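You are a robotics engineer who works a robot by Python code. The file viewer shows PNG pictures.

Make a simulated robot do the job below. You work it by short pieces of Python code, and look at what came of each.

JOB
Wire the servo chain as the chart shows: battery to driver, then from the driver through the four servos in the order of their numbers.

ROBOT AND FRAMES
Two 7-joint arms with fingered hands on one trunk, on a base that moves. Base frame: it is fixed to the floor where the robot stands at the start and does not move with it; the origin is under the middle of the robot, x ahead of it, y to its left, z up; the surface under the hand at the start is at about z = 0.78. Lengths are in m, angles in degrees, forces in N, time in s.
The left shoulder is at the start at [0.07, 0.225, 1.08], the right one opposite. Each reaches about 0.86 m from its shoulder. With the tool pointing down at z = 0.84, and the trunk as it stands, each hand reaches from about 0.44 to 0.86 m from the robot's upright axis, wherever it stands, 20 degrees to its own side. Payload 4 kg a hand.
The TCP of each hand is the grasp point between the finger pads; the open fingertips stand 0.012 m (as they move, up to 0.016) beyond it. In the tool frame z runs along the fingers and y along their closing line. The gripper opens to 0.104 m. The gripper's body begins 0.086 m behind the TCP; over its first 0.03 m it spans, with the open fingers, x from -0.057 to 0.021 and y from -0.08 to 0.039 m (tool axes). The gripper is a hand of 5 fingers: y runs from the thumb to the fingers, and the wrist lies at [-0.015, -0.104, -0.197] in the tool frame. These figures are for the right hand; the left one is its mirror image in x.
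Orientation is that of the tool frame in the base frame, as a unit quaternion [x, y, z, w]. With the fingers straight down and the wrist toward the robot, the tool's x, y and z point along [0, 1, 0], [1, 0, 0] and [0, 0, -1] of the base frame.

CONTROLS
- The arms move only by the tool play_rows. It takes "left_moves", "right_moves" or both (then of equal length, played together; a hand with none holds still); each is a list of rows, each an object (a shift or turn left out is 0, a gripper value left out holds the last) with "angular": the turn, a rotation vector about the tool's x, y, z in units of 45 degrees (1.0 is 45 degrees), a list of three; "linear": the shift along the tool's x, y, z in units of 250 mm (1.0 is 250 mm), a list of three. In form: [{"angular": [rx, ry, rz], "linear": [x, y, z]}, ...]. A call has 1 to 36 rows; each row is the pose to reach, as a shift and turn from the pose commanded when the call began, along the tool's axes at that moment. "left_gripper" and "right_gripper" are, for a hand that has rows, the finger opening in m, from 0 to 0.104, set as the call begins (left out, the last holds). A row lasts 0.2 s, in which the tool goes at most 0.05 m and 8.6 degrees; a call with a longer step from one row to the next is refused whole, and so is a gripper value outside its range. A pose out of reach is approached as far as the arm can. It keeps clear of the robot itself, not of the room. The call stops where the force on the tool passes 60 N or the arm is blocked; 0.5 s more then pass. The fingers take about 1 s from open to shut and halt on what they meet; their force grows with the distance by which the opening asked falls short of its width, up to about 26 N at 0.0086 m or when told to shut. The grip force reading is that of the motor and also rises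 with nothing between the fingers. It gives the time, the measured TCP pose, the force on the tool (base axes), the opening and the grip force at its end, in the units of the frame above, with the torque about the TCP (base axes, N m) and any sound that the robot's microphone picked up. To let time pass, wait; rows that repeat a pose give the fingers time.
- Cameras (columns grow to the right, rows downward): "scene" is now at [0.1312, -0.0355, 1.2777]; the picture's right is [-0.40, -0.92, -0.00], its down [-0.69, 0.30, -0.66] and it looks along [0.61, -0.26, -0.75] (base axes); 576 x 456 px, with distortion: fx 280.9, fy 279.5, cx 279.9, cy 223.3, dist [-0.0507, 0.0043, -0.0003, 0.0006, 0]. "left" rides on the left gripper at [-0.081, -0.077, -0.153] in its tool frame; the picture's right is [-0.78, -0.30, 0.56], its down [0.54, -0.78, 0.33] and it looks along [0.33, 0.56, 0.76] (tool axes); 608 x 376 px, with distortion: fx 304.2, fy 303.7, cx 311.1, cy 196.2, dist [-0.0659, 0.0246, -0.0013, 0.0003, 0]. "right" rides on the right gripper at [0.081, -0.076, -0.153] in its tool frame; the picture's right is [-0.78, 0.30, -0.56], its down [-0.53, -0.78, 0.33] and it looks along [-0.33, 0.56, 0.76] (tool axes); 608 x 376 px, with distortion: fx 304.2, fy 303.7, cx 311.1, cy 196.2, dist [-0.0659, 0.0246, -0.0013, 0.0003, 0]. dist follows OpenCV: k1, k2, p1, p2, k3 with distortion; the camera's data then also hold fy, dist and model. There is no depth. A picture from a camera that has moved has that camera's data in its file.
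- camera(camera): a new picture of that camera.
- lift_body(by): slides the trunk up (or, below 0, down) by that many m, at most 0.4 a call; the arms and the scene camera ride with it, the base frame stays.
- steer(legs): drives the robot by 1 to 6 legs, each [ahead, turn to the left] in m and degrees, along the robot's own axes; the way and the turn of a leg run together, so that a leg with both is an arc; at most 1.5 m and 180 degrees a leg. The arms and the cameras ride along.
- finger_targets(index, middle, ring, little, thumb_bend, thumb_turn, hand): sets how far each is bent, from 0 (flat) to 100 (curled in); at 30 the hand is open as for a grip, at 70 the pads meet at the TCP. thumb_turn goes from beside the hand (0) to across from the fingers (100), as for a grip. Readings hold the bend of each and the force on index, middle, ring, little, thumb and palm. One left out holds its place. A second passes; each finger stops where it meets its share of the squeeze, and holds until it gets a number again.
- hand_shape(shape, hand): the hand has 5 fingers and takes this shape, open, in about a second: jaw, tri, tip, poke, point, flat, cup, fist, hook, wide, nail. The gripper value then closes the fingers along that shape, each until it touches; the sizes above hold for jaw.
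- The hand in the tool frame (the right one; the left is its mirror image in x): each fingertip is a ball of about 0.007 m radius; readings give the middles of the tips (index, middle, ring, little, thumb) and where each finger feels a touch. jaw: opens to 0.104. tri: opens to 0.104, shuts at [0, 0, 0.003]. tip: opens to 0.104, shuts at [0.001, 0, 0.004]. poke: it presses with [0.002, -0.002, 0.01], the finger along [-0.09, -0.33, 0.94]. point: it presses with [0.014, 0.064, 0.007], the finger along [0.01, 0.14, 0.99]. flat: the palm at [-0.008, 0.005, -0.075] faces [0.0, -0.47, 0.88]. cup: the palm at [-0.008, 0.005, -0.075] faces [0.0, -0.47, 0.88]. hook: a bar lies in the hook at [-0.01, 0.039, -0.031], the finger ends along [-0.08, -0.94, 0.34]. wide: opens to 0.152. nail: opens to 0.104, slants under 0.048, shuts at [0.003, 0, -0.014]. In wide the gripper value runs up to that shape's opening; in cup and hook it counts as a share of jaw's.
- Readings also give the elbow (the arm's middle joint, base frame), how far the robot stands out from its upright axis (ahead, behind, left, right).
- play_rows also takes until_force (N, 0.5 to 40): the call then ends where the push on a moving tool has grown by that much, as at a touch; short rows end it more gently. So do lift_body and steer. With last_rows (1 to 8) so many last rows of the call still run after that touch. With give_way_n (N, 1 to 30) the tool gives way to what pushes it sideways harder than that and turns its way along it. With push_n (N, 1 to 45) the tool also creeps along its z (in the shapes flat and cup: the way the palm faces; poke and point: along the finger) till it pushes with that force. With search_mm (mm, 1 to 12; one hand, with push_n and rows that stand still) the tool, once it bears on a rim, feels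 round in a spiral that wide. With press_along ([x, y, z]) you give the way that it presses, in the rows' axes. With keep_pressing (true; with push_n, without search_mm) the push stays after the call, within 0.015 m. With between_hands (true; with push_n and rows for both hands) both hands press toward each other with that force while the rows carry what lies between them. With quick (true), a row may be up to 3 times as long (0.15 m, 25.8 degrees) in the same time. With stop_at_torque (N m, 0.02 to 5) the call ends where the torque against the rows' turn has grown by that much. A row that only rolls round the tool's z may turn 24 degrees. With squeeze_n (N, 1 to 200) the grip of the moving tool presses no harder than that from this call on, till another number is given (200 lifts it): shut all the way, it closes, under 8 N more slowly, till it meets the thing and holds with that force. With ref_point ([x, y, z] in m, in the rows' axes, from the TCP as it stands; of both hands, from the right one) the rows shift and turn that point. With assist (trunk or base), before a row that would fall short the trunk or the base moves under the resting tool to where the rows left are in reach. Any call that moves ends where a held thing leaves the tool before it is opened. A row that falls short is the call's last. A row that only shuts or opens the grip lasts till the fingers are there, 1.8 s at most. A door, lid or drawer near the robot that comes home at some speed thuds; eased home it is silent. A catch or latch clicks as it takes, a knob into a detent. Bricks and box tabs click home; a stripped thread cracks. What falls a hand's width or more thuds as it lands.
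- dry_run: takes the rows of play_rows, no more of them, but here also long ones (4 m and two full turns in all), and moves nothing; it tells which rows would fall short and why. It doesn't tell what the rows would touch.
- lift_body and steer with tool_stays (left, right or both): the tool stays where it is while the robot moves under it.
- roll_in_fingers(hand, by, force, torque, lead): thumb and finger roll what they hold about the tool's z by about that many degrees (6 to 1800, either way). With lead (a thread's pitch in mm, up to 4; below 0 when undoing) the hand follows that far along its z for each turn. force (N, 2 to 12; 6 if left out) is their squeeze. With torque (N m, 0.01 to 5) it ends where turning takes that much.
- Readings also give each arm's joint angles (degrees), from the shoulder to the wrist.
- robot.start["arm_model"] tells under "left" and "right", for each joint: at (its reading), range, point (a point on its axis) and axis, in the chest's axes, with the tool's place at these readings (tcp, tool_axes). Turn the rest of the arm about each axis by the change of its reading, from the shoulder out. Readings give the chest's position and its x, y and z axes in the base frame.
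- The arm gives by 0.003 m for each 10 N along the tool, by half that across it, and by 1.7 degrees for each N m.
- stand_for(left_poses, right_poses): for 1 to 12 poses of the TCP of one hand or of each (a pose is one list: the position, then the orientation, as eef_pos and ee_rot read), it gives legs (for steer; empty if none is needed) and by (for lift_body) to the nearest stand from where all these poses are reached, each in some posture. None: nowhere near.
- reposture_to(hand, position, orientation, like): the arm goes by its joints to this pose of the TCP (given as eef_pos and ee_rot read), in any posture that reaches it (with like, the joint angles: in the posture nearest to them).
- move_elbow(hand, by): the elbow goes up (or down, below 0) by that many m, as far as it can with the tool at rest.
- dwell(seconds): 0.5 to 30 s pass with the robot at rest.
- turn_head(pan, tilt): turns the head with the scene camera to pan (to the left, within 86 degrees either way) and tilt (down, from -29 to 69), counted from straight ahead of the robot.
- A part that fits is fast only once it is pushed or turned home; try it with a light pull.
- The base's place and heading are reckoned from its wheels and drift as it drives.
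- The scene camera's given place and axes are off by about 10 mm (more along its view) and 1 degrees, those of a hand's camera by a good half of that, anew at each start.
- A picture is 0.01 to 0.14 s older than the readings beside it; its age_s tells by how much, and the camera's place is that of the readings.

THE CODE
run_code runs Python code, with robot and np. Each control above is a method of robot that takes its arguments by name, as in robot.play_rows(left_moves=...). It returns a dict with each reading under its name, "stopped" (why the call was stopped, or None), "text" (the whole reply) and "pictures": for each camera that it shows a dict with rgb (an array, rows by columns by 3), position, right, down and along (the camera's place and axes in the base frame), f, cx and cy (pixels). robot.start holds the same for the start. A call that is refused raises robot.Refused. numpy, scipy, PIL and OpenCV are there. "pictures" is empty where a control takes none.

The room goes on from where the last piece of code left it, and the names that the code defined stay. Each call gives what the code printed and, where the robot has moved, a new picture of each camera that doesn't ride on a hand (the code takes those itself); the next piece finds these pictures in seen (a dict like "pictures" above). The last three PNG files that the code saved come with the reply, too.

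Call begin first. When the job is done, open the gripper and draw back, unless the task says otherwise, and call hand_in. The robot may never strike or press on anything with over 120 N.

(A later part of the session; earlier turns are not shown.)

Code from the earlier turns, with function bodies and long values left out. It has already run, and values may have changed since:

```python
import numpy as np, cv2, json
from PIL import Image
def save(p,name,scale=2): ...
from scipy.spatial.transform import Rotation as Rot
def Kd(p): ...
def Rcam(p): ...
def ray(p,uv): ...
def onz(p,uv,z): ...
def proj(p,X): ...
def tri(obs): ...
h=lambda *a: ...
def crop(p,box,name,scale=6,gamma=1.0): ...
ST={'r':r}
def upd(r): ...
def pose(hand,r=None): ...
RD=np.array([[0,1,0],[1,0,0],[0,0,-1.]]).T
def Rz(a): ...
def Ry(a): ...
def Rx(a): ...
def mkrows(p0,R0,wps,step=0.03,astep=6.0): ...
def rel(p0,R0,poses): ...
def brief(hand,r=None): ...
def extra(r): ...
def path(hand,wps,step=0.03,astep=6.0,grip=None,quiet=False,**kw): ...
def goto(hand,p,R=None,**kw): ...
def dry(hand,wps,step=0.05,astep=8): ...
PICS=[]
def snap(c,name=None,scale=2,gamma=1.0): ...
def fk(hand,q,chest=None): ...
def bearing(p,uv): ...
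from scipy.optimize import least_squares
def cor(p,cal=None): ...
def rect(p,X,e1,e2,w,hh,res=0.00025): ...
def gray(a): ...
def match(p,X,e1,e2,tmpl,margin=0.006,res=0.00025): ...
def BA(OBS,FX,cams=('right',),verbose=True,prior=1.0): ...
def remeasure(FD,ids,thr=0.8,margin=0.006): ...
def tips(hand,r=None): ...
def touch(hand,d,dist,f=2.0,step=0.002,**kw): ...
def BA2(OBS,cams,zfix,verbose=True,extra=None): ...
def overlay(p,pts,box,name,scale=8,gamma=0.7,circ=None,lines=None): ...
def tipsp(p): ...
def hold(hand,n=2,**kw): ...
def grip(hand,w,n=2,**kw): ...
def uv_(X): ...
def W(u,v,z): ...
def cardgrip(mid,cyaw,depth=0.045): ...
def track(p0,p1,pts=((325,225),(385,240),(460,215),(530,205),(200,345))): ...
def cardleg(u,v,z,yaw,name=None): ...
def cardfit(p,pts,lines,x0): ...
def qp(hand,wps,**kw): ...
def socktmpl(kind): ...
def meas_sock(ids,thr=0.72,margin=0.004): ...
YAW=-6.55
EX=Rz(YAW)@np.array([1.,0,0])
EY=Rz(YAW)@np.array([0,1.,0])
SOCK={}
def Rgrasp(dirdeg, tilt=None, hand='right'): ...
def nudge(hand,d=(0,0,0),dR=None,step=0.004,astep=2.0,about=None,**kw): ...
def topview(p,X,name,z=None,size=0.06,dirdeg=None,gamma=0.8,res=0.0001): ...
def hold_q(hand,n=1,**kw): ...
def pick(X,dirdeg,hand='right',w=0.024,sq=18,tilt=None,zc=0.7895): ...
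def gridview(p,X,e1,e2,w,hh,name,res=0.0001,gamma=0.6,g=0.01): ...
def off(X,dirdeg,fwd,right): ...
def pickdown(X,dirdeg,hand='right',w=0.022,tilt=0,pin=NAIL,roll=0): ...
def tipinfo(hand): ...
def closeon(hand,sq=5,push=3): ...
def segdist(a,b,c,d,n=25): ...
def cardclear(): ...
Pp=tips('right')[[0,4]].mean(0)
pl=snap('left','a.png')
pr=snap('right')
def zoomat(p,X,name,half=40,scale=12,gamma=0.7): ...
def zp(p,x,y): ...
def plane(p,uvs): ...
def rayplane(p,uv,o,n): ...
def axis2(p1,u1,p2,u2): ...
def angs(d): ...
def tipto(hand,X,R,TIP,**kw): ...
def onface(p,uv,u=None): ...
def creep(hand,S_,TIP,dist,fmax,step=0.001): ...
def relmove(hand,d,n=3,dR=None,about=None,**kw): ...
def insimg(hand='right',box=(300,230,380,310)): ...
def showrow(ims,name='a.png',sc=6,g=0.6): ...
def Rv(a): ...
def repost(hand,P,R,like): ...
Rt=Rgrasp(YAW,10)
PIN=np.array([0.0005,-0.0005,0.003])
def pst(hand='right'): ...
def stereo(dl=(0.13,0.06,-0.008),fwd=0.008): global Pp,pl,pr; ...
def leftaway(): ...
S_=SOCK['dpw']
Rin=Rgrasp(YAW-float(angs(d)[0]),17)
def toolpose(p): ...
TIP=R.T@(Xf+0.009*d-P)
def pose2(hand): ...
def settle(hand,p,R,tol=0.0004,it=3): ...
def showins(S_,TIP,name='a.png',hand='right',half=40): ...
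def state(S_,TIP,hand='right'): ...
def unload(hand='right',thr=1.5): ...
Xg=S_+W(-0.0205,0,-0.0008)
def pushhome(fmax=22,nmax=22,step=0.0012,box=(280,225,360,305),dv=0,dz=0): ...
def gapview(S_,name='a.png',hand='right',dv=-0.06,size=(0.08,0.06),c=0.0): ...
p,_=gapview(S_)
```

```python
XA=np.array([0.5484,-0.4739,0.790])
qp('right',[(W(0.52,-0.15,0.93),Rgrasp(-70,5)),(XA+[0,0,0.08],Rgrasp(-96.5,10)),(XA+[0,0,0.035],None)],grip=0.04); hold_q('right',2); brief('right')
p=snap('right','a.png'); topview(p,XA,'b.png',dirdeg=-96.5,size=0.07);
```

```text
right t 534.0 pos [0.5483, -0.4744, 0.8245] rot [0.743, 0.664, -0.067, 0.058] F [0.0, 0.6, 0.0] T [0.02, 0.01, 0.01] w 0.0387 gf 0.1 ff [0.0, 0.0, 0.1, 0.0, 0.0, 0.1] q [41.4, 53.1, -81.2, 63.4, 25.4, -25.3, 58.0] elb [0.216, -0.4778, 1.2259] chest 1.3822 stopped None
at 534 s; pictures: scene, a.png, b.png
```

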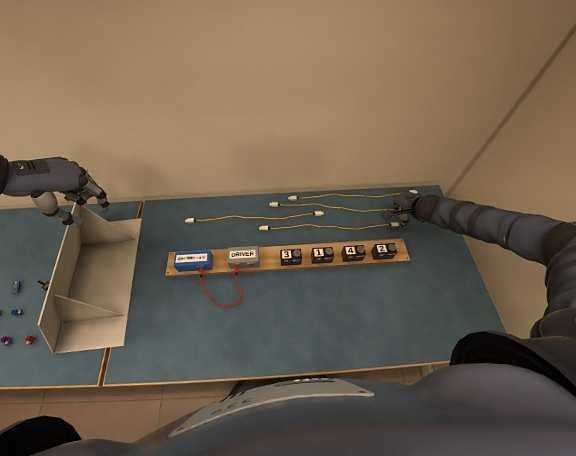

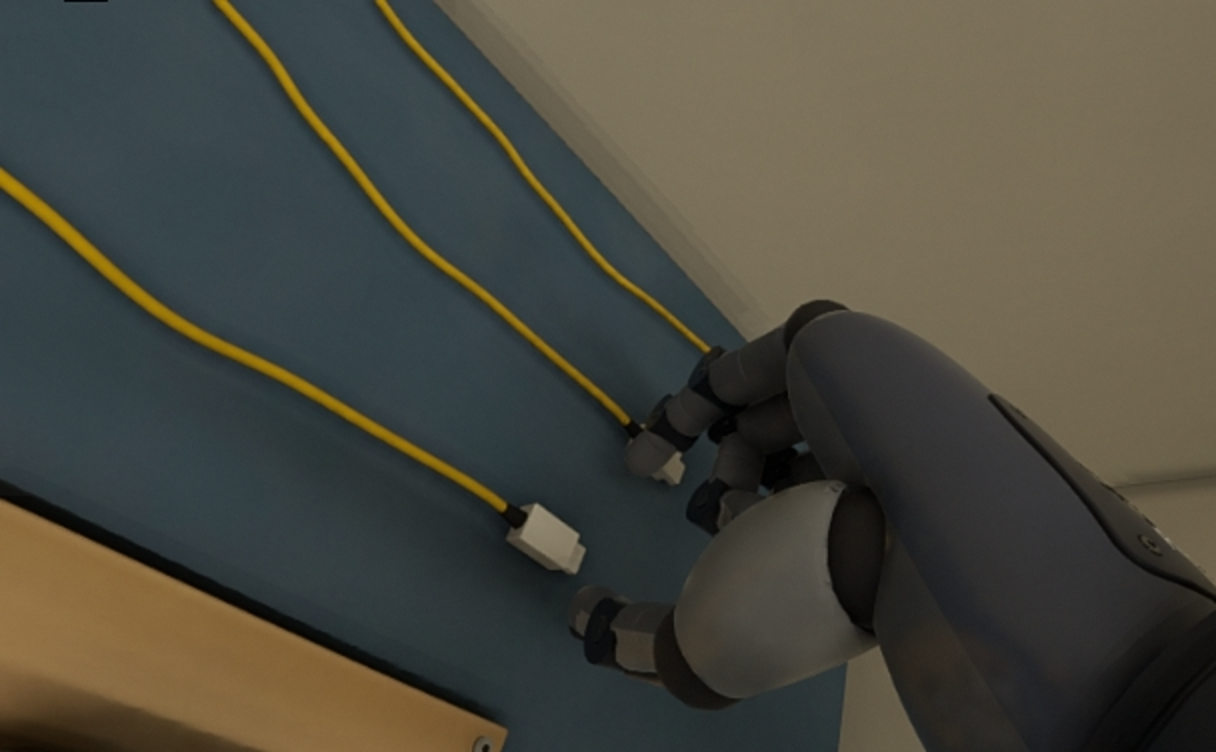

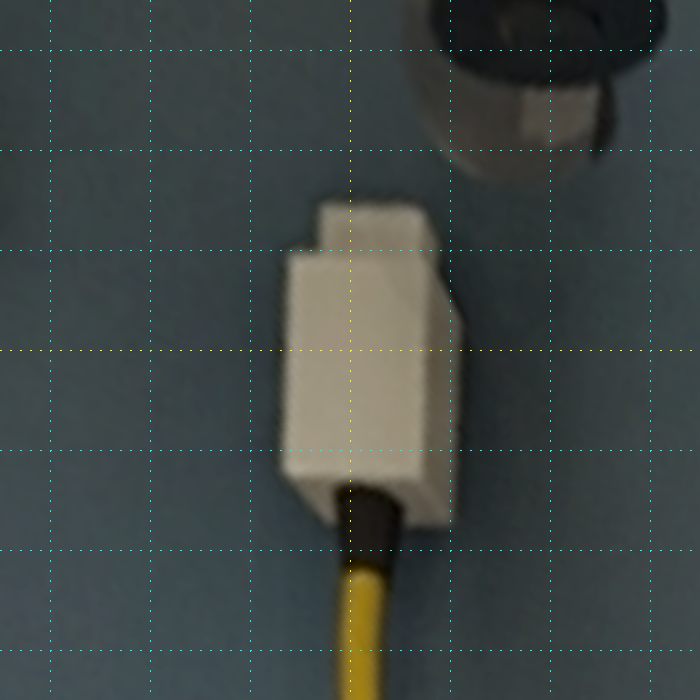

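```python
Xp=off(XA,-96.5,-0.0012-0.004,0.0005)
pickdown(Xp,-98.2,tilt=10,w=0.022,pin=PIN,roll=2); closeon('right',sq=6,push=3)
ims=[insimg(box=(275,225,355,305))]
nudge('right',[0,0,0.012],step=0.004); hold_q('right',3); tipinfo('right')
ims.append(insimg(box=(275,225,355,305)))
if ST['r']['right_finger forces'][0]>1:
    hold_q('right',4,right_gripper=0.0,squeeze_n=10); tipinfo('right'); ims.append(insimg(box=(275,225,355,305)))
showrow(ims)
```

```text
touch at [[0.5666778344299617, -0.471638097620775, 0.7915608531185109], [0.5298875286582773, -0.4669864066448175, 0.7902938991769033]] [0.1, 0.0, 0.0, 0.1, 1.7, 0.1] True
w 0.0249 gf 0.0 ff [0.0, 0.0, 0.0, 0.1, 1.2, 0.1] tips [0.0003, 0.0181, 0.0026] [0.0016, -0.019, 0.0022] z [0.7907 0.7894] F [-0.2, 0.2, 0.8]
w 0.0084 gf 6.1 ff [5.7, 0.0, 0.1, 0.0, 8.0, 0.0] tips [0.0007, 0.0102, 0.0041] [-0.001, -0.0153, 0.0032] z [0.7898 0.7901] F [-2.4, 0.8, 2.2]
w 0.0058 gf 3.4 ff [3.6, 0.0, 0.0, 0.1, 3.7, 0.0] tips [0.0016, 0.011, 0.0046] [0.0004, -0.0141, 0.0036] z [0.8    0.8003] F [0.7, 0.8, -0.7]
w 0.0074 gf 4.5 ff [5.1, 0.0, 0.0, 0.0, 5.2, 0.0] tips [0.0014, 0.0106, 0.0043] [0.0004, -0.0141, 0.0036] z [0.8002 0.8002] F [0.0, -0.4, -0.1]
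at 546 s; pictures: scene, a.png
```

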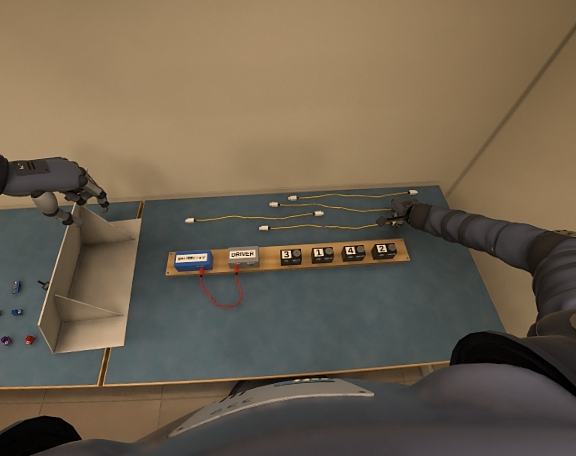

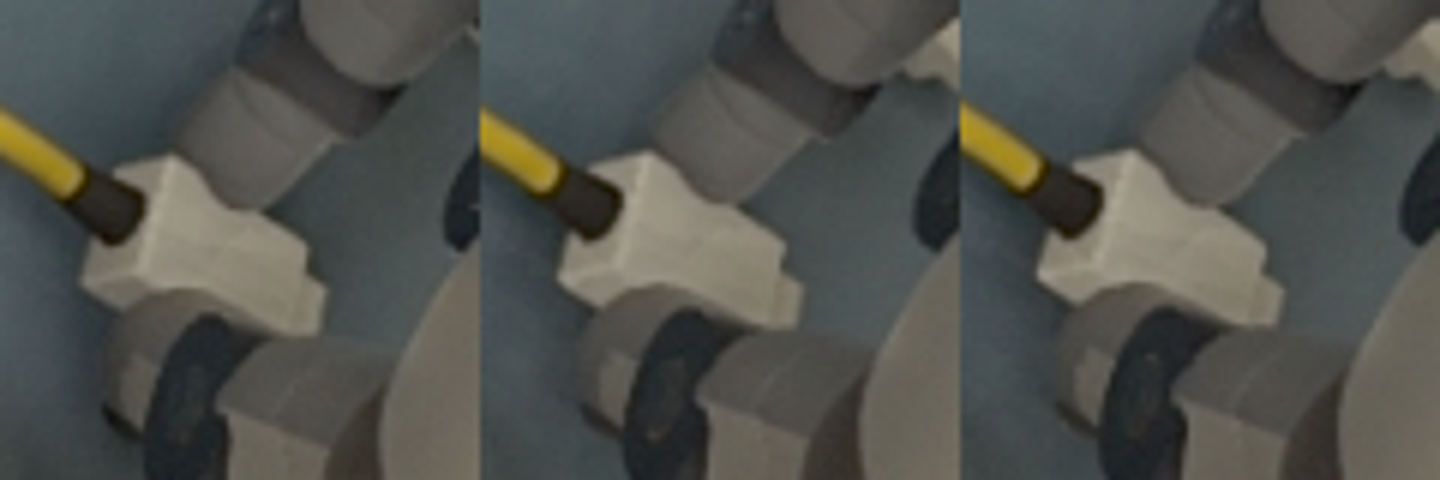

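```python
ims=[]
for sq in (15,20):
    hold_q('right',5,right_gripper=0.0,squeeze_n=sq); tipinfo('right'); ims.append(insimg(box=(275,225,355,305)))
    if ST['r']['right_finger forces'][0]<1: break
if ST['r']['right_finger forces'][0]>1:
    nudge('right',W(0,0.02,0.02),step=0.01); nudge('right',W(0,-0.02,-0.015),step=0.01); upd(robot.dwell(seconds=3)); tipinfo('right'); ims.append(insimg(box=(275,225,355,305)))
showrow(ims)
```

```text
w 0.0068 gf 7.3 ff [6.4, 0.1, 0.0, 0.1, 6.3, 0.0] tips [0.002, 0.0093, 0.0043] [0.0004, -0.0141, 0.0036] z [0.8002 0.8003] F [-0.6, -0.2, -1.1]
w 0.0082 gf 8.9 ff [9.3, 0.1, 0.0, 0.0, 9.3, 0.1] tips [0.0011, 0.0098, 0.0037] [0.0004, -0.0141, 0.0036] z [0.8008 0.8002] F [-0.6, -0.5, -0.7]
w 0.0082 gf 8.9 ff [9.4, 0.1, 0.0, 0.0, 9.4, 0.1] tips [0.0011, 0.0098, 0.0037] [0.0004, -0.0141, 0.0036] z [0.8055 0.805 ] F [0.4, 0.1, -0.2]
at 553 s; pictures: scene, a.png
```

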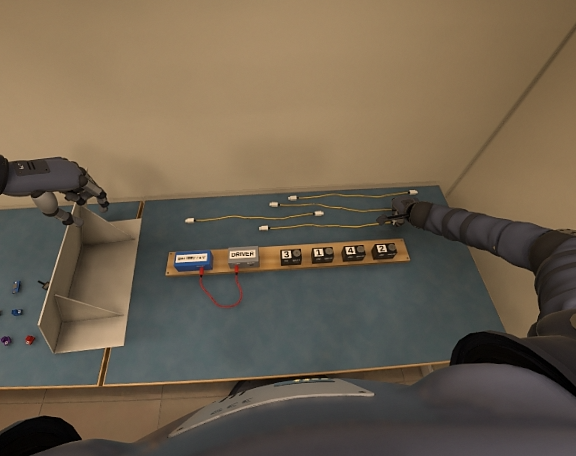

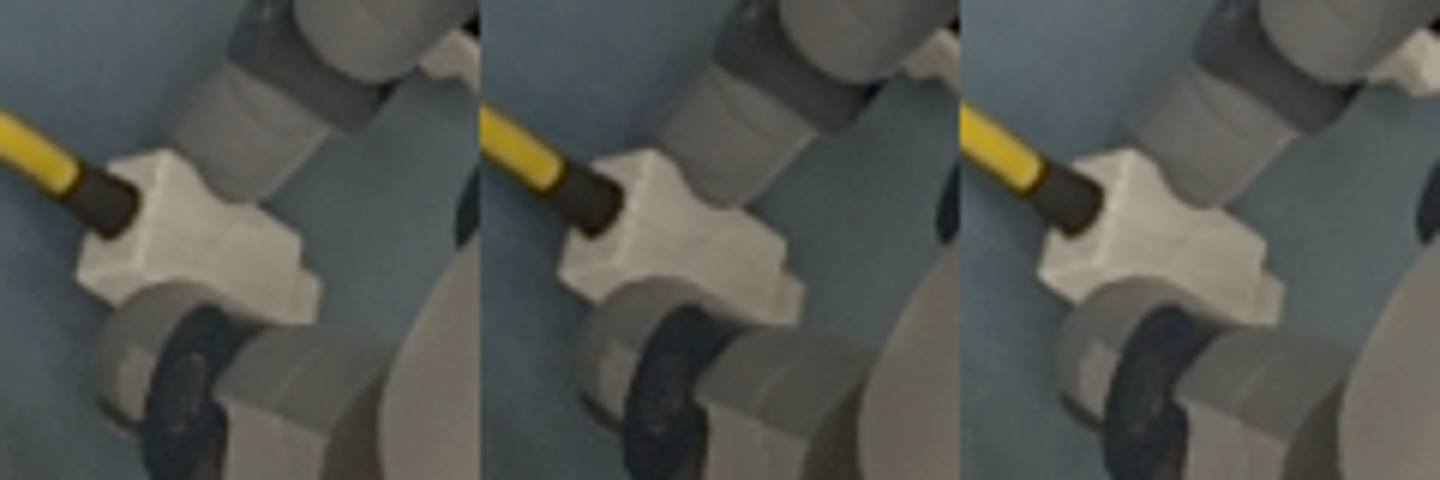

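```python
wps=[(W(0.595,-0.33,0.93),Rgrasp(-96,10)),(W(0.58,-0.14,1.14),Rgrasp(-80,10)),(W(0.56,-0.10,1.30),Rgrasp(-60,10))]
dry('right',wps+[(W(0.40,-0.30,1.30),Rgrasp(-30,10)),(W(0.30,-0.42,1.30),Rgrasp(YAW,10)),(W(0.36,-0.40,1.14),None)])
r=qp('right',wps[:2],step=0.015,astep=3); tipinfo('right'); snap('right','a.png')
```

```text
every row is in reach
right fingertips at the last pose, as now bent (base frame): [[0.311, -0.428, 1.135], [0.308, -0.44, 1.198], [0.323, -0.444, 1.208], [0.333, -0.446, 1.216], [0.309, -0.452, 1.136]]
w 0.008 gf 9.1 ff [9.1, 0.1, 0.0, 0.1, 9.2, 0.0] tips [0.0011, 0.0098, 0.0037] [0.0004, -0.0141, 0.0036] z [1.1366 1.1368] F [-0.6, -0.9, 0.6]
at 559 s; pictures: scene, a.png
```

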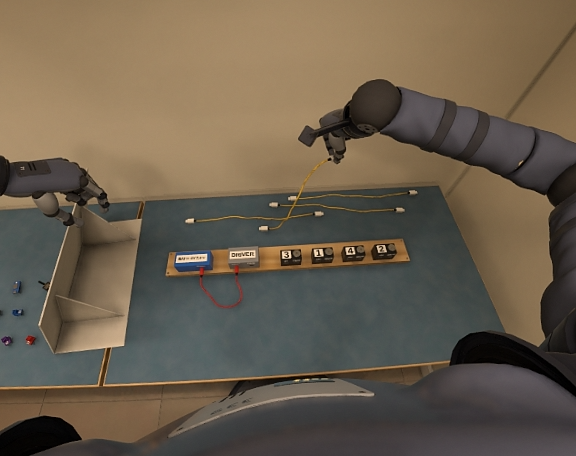

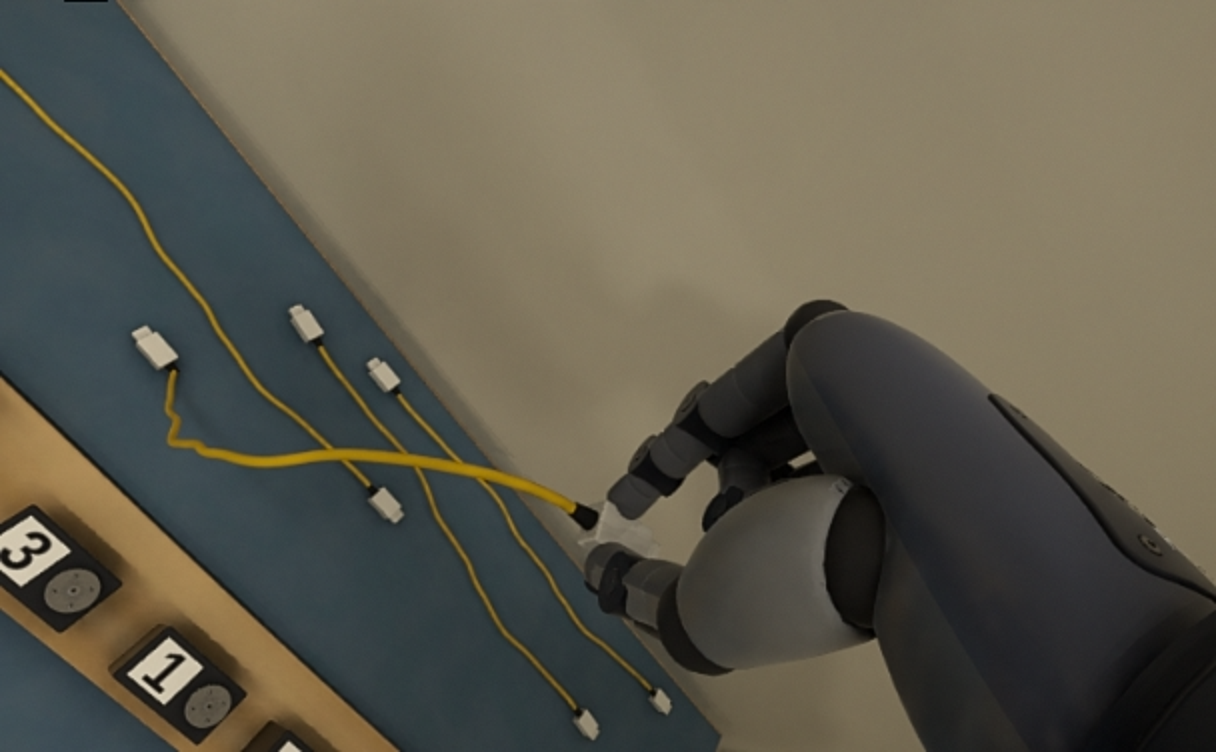

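```python
r=qp('right',[(W(0.58,-0.04,1.21),Rgrasp(-70,10)),(W(0.57,-0.03,1.31),Rgrasp(-60,10))],step=0.01,astep=2); tipinfo('right')
upd(robot.dwell(seconds=1)); snap('scene','a.png')
if not r['stopped']:
    r=qp('right',[(W(0.42,-0.25,1.31),Rgrasp(-30,10)),(W(0.31,-0.40,1.31),Rgrasp(YAW,10))],step=0.012,astep=2); tipinfo('right')
    upd(robot.dwell(seconds=2)); snap('right','b.png'); brief('right')
```

```text
w 0.0081 gf 9.5 ff [9.7, 0.0, 0.0, 0.1, 9.7, 0.0] tips [0.0011, 0.0098, 0.0037] [0.0004, -0.0141, 0.0036] z [1.3057 1.3059] F [-0.4, 0.5, -0.3]
w 0.0076 gf 8.6 ff [9.1, 0.0, 0.1, 0.0, 9.2, 0.0] tips [0.0017, 0.0101, 0.0049] [0.0004, -0.0141, 0.0036] z [1.3049 1.3062] F [0.2, -0.2, -0.2]
right t 578.1 pos [0.2631, -0.4333, 1.3099] rot [0.056, 0.995, -0.002, 0.085] F [-0.6, 0.4, -0.4] T [0.0, -0.03, 0.0] w 0.0076 gf 9.0 ff [9.0, 0.0, 0.1, 0.0, 9.1, 0.1] q [79.2, 118.0, -60.5, 116.2, 139.3, -89.9, -80.4] elb [-0.0654, -0.5254, 1.4182] chest 1.3829 stopped None
at 578 s; pictures: scene, a.png, b.png
```

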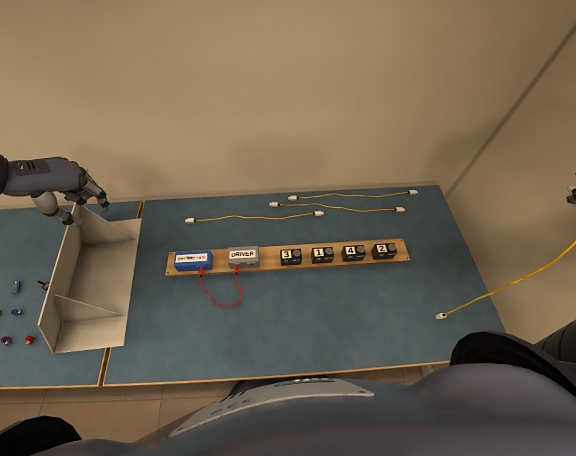

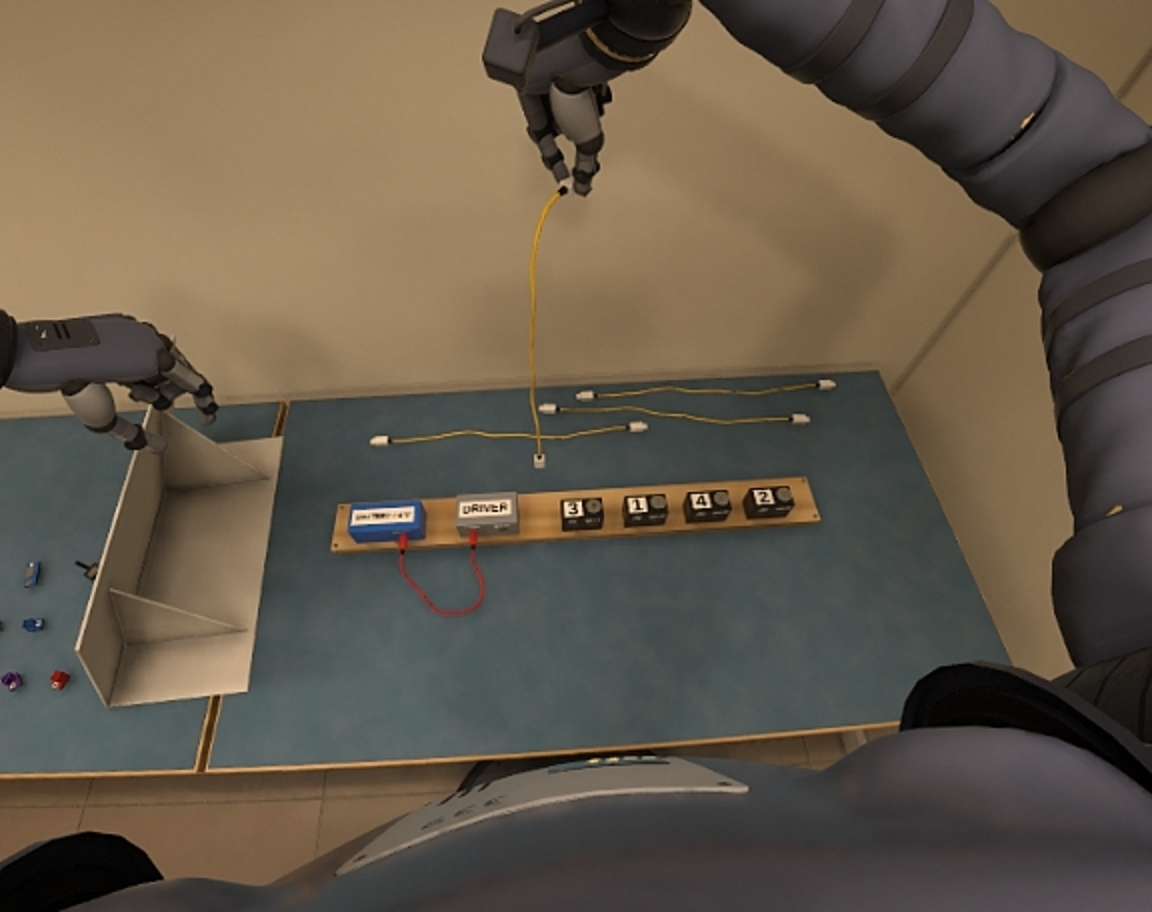

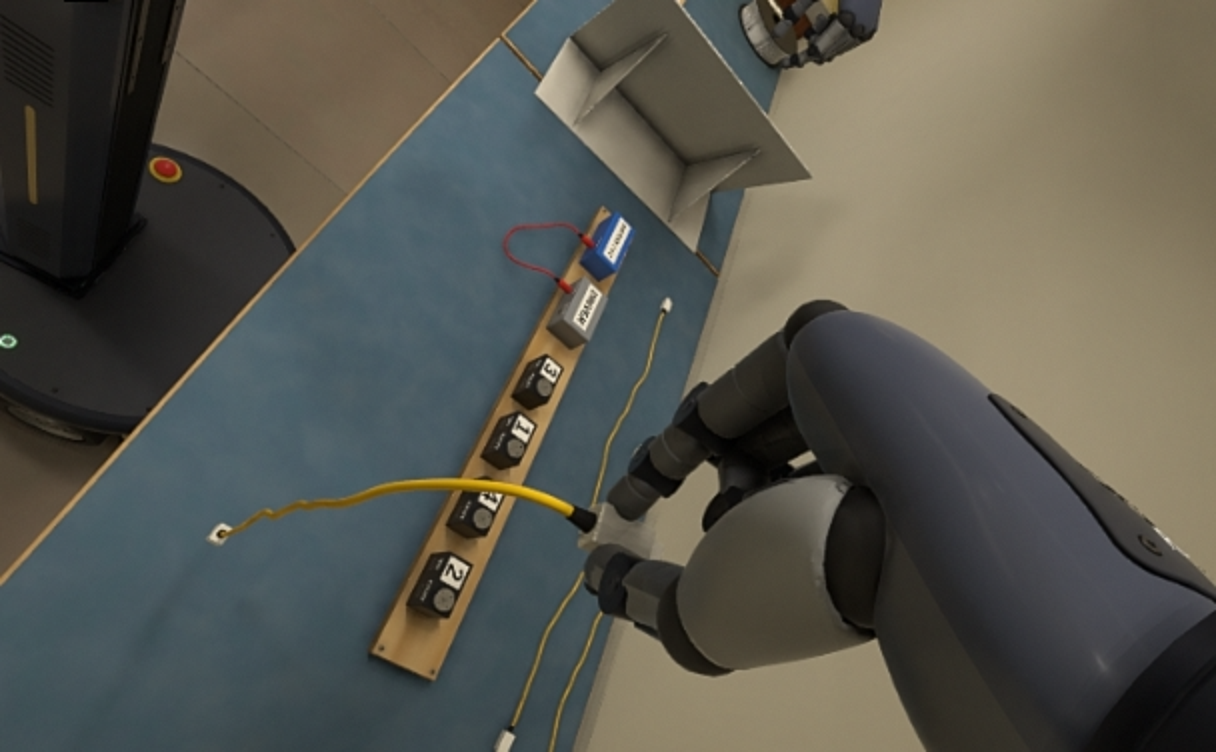

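```python
s=snap('scene'); Xh,_=tri([(s,(441,316)),(cor(PICS[-2]),h(218,535))]); print(uv_(Xh),_)
zt=1.31-(Xh[2]-0.015-0.782); print(zt)
r=qp('right',[(W(0.31,-0.40,zt+0.01),None),(W(0.35,-0.395,zt-0.02),None),(W(0.42,-0.38,zt-0.08),None)],step=0.008); snap('right','a.png')
r=qp('right',[(W(0.41,-0.25,1.05),None),(W(0.40,-0.08,0.93),None),(W(0.39,0.0,0.885),None)],step=0.015); tipinfo('right'); brief('right')
```

```text
[ 0.2648 -0.3954  0.8865] [0.0013753792107611374, 0.0013753792107610494]
1.2205160408534708
w 0.0067 gf 8.6 ff [9.0, 0.1, 0.0, 0.1, 9.1, 0.1] tips [0.0004, 0.0093, 0.0044] [0.0007, -0.015, 0.0028] z [0.88   0.8815] F [-1.1, -0.6, -1.4]
right t 592.8 pos [0.3869, -0.0459, 0.8844] rot [0.055, 0.995, -0.003, 0.088] F [-1.1, -0.6, -1.4] T [-0.02, -0.01, -0.03] w 0.0067 gf 8.6 ff [9.0, 0.1, 0.0, 0.1, 9.1, 0.1] q [44.9, 39.7, -92.2, 104.6, 43.6, -32.7, -11.7] elb [0.2568, -0.4221, 1.1946] chest 1.3849 stopped None
at 593 s; pictures: scene, a.png
```

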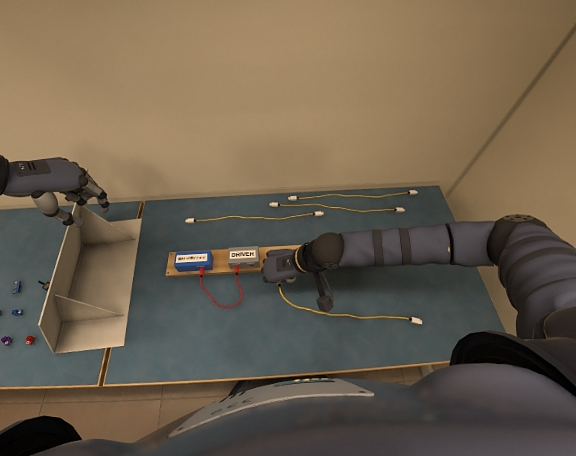

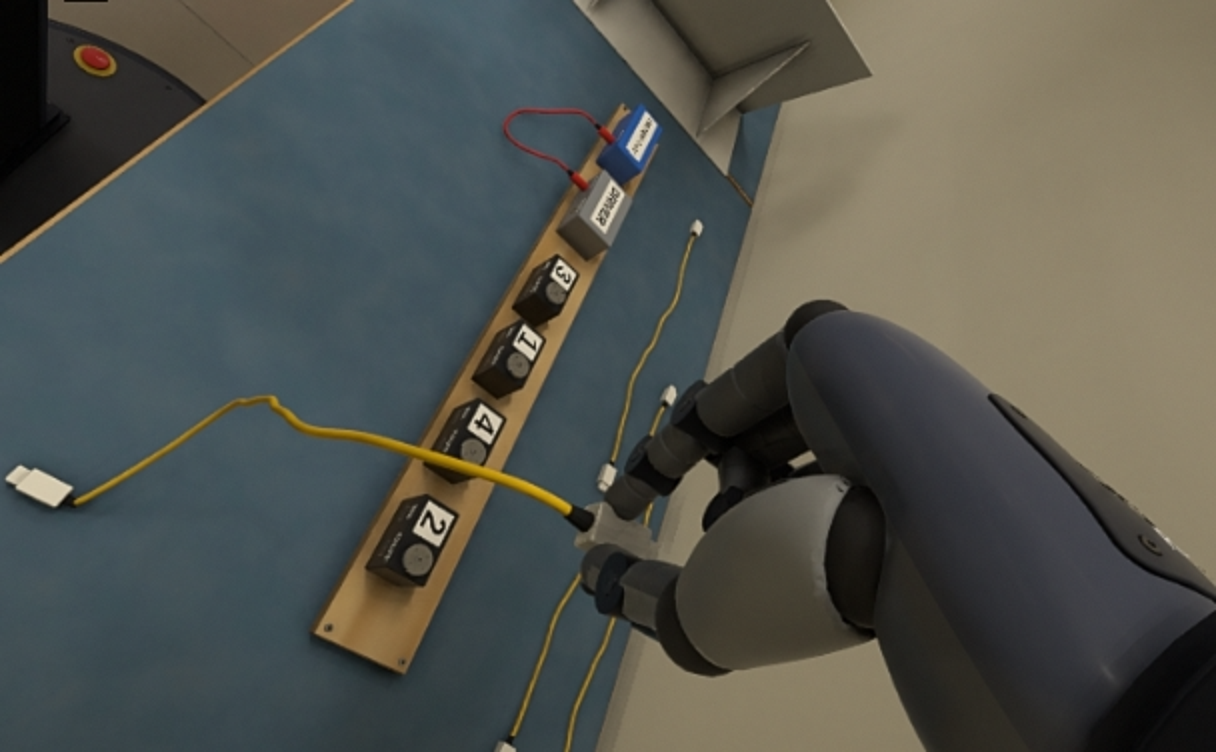

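```python
qp('right',[(W(0.37,0.0,0.885),None)])
stereo(dl=(0.125,0.06,-0.015),fwd=0.005)
```

```text
card clear 0.176 0.142
at 599 s; pictures: scene, a.png, b.png, c.png
```

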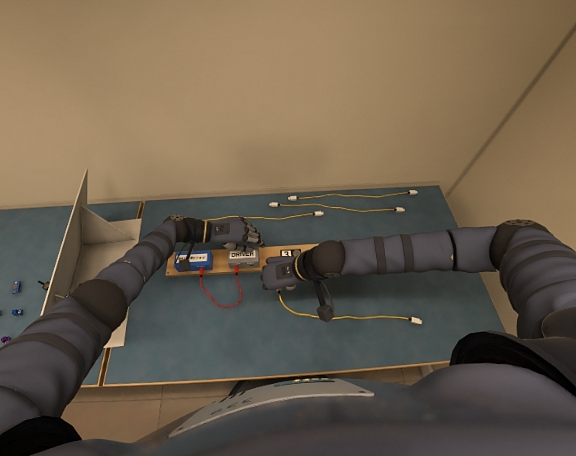

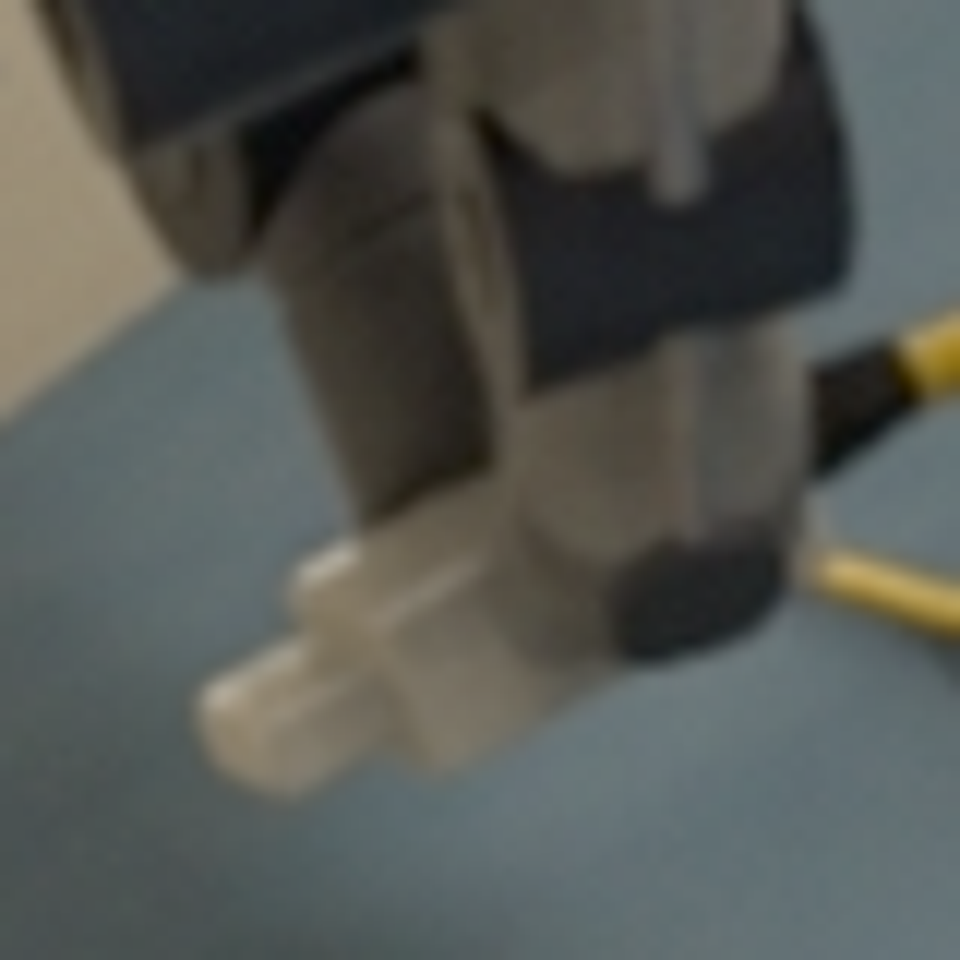

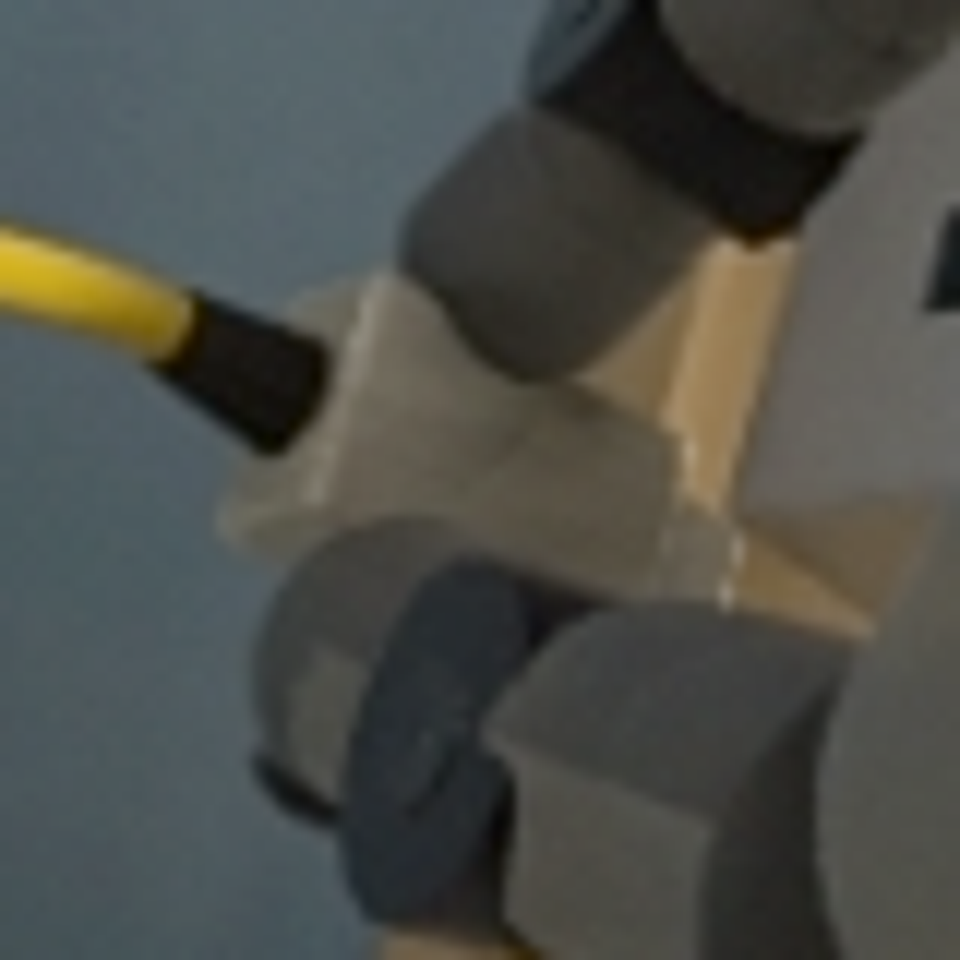

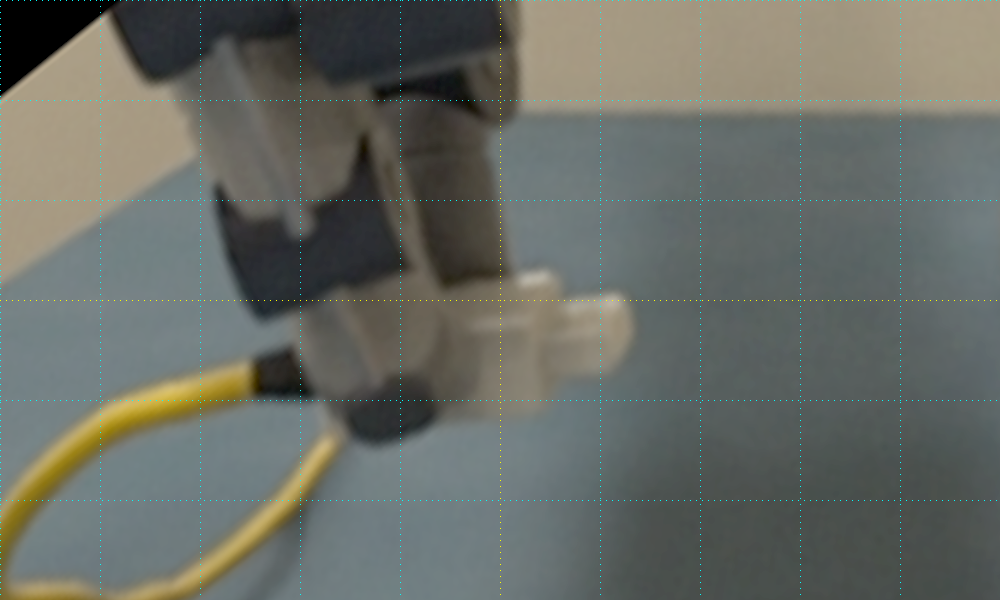

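```python
HB=0.0043; TL_=0.007
PM={'relief':(-0.029,0,0),'tip':(TL_,0,0)}
for a,x in(('f',0),('r',-0.022)):
    for b,z in(('t',HB),('b',-HB)):
        for c,y in(('l',0.007),('r',-0.007)): PM[a+b+c]=(x,y,z)
for a,x in(('T',TL_),('B',0)):
    for b,z in(('t',0.0024),('b',-0.0024)):
        for c,y in(('l',0.0052),('r',-0.0052)): PM[a+b+c]=(x,y,z)
PM={k:np.array(v,float) for k,v in PM.items()}
def plugwire(X,Rp):
    T=lambda ks:[X+Rp@PM[k] for k in ks.split()]
    L=[T('ftl ftr fbr fbl ftl'),T('rtl rtr rbr rbl rtl'),T('Ttl Ttr Tbr Tbl Ttl'),T('relief tip')]
    for s in('tl','tr','bl','br'): L+= [T('f%s r%s'%(s,s)),T('T%s B%s'%(s,s))]
    return L
def plugfit(views,X0,show=True):
    def f(x):
        Rp=Rz(YAW)@Rot.from_euler('ZYX',x[3:6]).as_matrix(); res=[]
        for k,(p,pk) in enumerate(views):
            o=x[6:9] if k==1 else 0
            res.append((proj(cor(p),[x[:3]+o+Rp@PM[n] for n in pk])-np.array([zp(p,*uv) for uv in pk.values()])).ravel()/0.5)
        res.append(x[6:9]/0.001); return np.concatenate(res)
    s=least_squares(f,np.r_[X0,np.zeros(6)],x_scale=[.001]*3+[.03]*3+[.001]*3,loss='soft_l1',f_scale=2)
    x=s.x; Rp=Rz(YAW)@Rot.from_euler('ZYX',x[3:6]).as_matrix()
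    print('front',uv_(x[:3]),'yaw,pitch(up),roll',(np.degrees(x[3:6])*[1,-1,1]).round(1),'off',(x[6:9]*1000).round(1),'rms px',(0.5*np.sqrt((s.fun[:-3]**2).mean())).round(2))
    if show:
        ims=[]
        for k,(p,pk) in enumerate(views):
            x0,y0,sc=p['z']; n=960//sc
            ims.append(np.array(overlay(p,[],(x0,y0,x0+n,y0+n),None,sc*2//3,0.7,lines=plugwire(x[:3]+(x[6:9] if k==1 else 0),Rp))))
        Image.fromarray(np.hstack(ims)).save('a.png')
    return x[:3],Rp
Xf,Rp=plugfit([(pr,dict(rtl=(380,268),rtr=(312,508),rbr=(212,522),ftl=(700,440),Ttl=(748,532),relief=(170,325))),(pl,dict(ftr=(288,575),ftl=(372,637),fbl=(440,782),Ttr=(192,700),Tbl=(292,805),relief=(908,372)))],Pp+0.015*EX)
def sethold(Xf,Rp,p):
    global TIP,RPT
    P,R=toolpose(p); TIP=R.T@(Xf+Rp@PM['tip']-P); RPT=R.T@Rp; print('TIP',TIP)
sethold(Xf,Rp,pr)
```

```text
front [ 0.386  -0.0012  0.8804] yaw,pitch(up),roll [ 1.3  7.2 -2.7] off [-1.   1.9 -0.9] rms px 0.65
TIP [-0.0206 -0.0009  0.0092]
at 599 s; pictures: a.png
```

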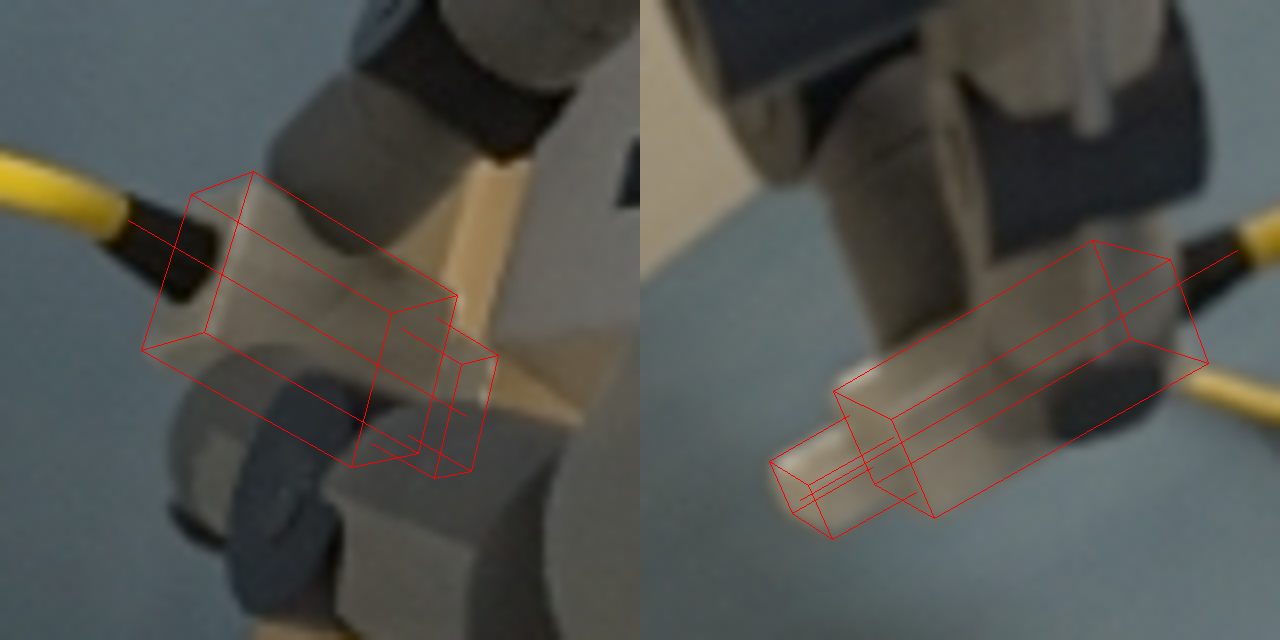

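```python
leftaway()
def approach(name,offs=(-0.003,-0.011,-0.002)):
    global S_,Rin
    S_=SOCK[name]; Rin=Rz(YAW)@RPT.T
    tipto('right',S_+W(-0.03,offs[1],0.02),Rin,TIP,step=0.012)
    tipto('right',S_+W(*offs),Rin,TIP,step=0.003,until_force=2.5); settle('right',S_+W(*offs)-Rin@TIP,Rin,it=2); hold_q('right',2); brief('right')
    return look()
def look(name='a.png',half=40):
    p=snap('right'); P,R=toolpose(p); T=P+R@TIP; Rp=R@RPT
    uv=proj(cor(p),T)[0]; x0=int(uv[0]-half-8);y0=int(uv[1]-half-8); sc=960//(2*half)
    so=[[S_+W(0,a*0.0062,b*0.0036) for a,b in((1,1),(1,-1),(-1,-1),(-1,1),(1,1))]]
    overlay(p,[T],(x0,y0,x0+2*half,y0+2*half),name,sc,0.55,lines=so+plugwire(T-Rp@PM['tip'],Rp)[:3]); p['z']=(x0,y0,sc)
    print('tip-socket (mm)',(uv_(T-S_)*1000).round(1)); return p
p=approach('bus')
```

```text
right t 610.1 pos [0.4474, 0.0123, 0.8239] rot [0.067, 0.997, 0.026, 0.024] F [-0.6, -0.6, -0.3] T [-0.01, 0.02, 0.0] w 0.0061 gf 9.1 ff [9.2, 0.0, 0.0, 0.0, 9.3, 0.1] q [49.7, 22.3, -97.7, 74.4, 81.8, -23.3, -39.4] elb [0.3088, -0.3326, 1.1808] chest 1.3837 stopped None
tip-socket (mm) [ -2.8 -11.6  -1.3]
at 610 s; pictures: scene, a.png
```

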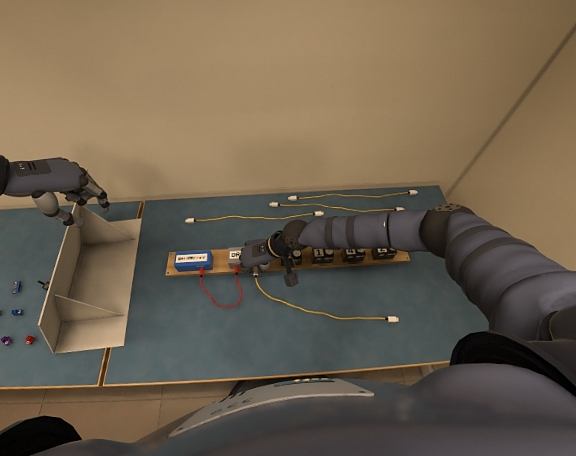

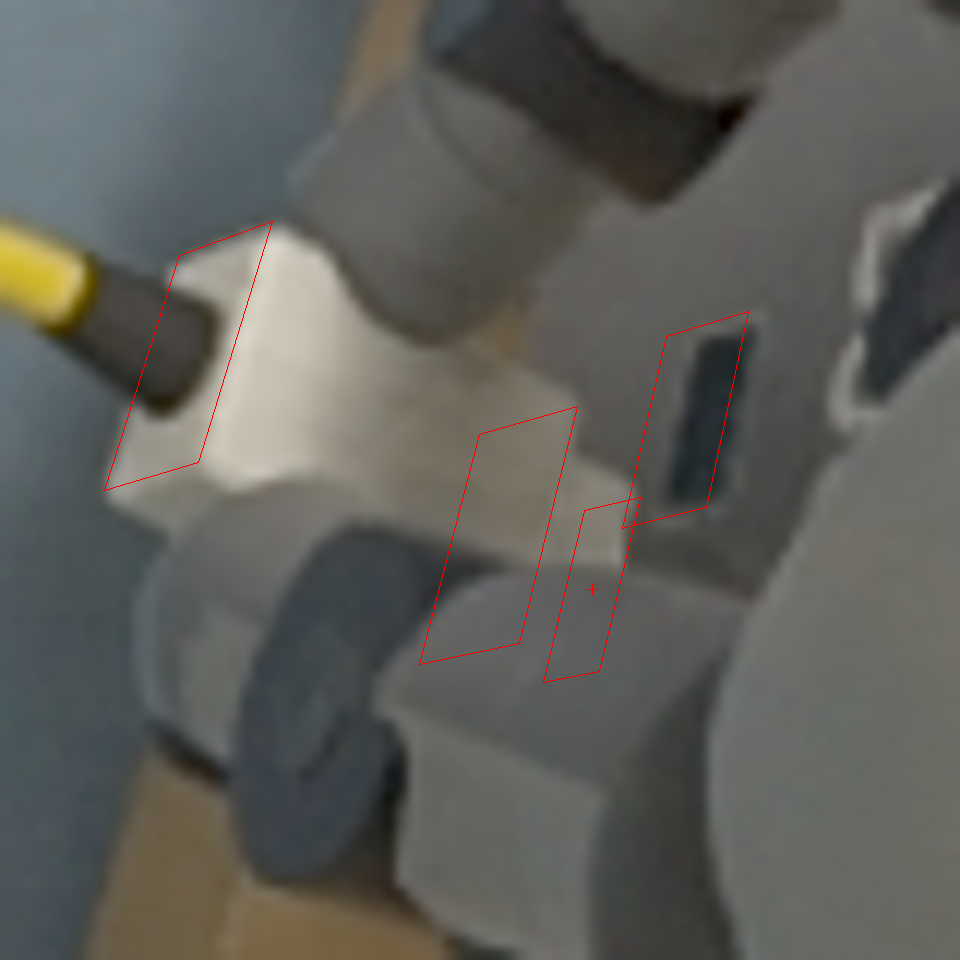

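```python
def touchface(thr=1.2,step=0.0008,nmax=12):
    F0=uv_(hold_q('right',4)['right_mean force'])
    for k in range(nmax):
        r=relmove('right',W(step,0,0),n=4); F=uv_(r['right_mean force'])
        if F[0]-F0[0]*0.5<-thr: break
    print('steps',k+1,F0.round(1),F.round(1))
touchface(); p=look()
```

```text
steps 6 [-0.1  0.1 -0.3] [-2.1  0.2  0.1]
tip-socket (mm) [  1.  -12.2  -2.3]
at 617 s; pictures: scene, a.png
```

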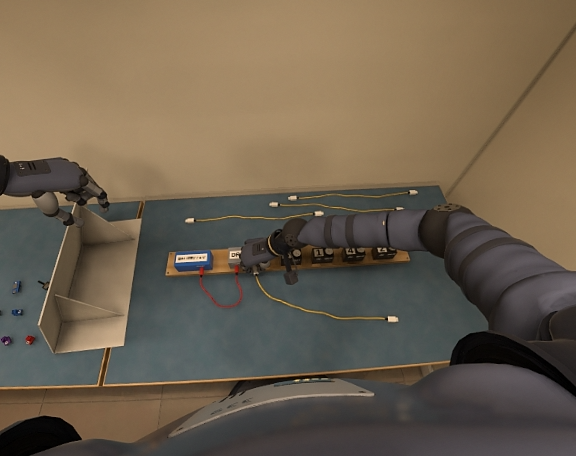

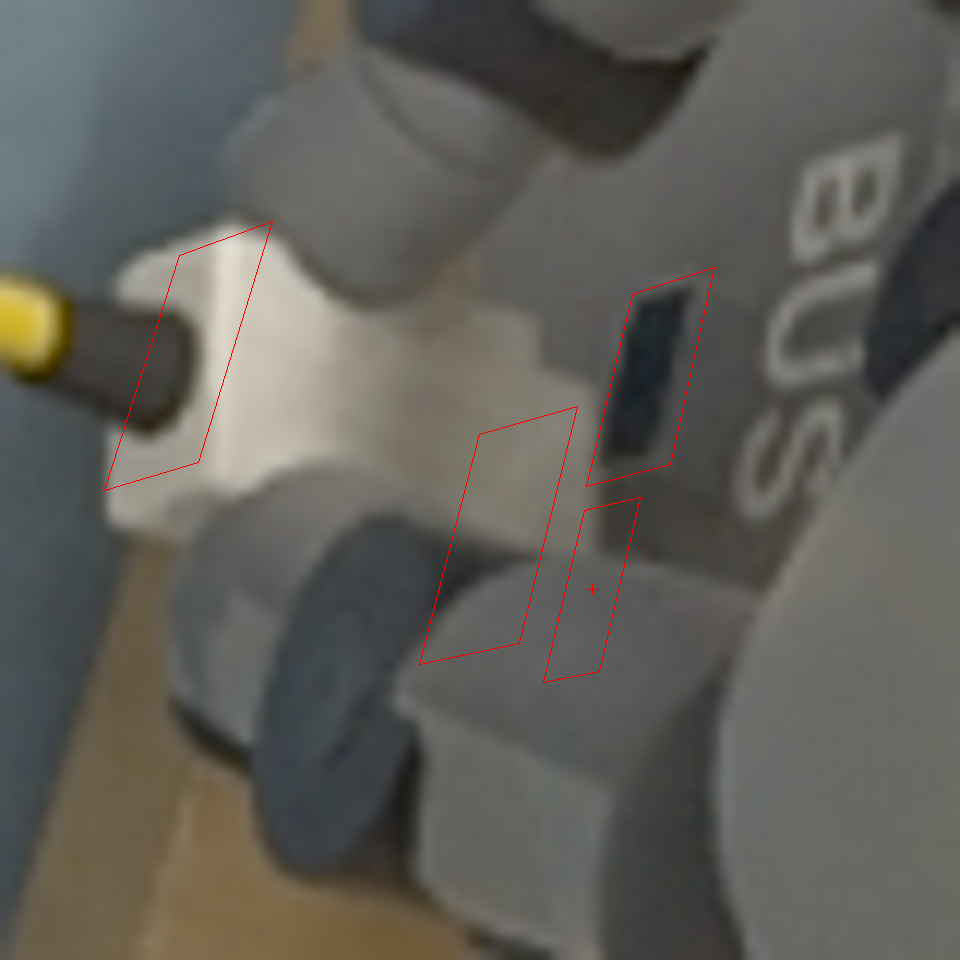

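```python
tipinfo('right')
relmove('right',W(-0.005,0,0),n=4); tipinfo('right'); p=look()
```

```text
w 0.0063 gf 10.0 ff [12.4, 0.0, 0.0, 0.0, 12.4, 0.0] tips [0.0049, 0.0096, 0.0052] [0.0, -0.0125, 0.0033] z [0.8197 0.8206] F [-0.8, -0.2, -0.3]
w 0.0084 gf 9.2 ff [9.4, 0.0, 0.1, 0.1, 9.4, 0.1] tips [0.0002, 0.0103, 0.0043] [0.0006, -0.013, 0.0027] z [0.8207 0.821 ] F [-0.4, 0.3, 0.5]
tip-socket (mm) [ -4.6 -10.2  -2.8]
at 618 s; pictures: scene, a.png
```

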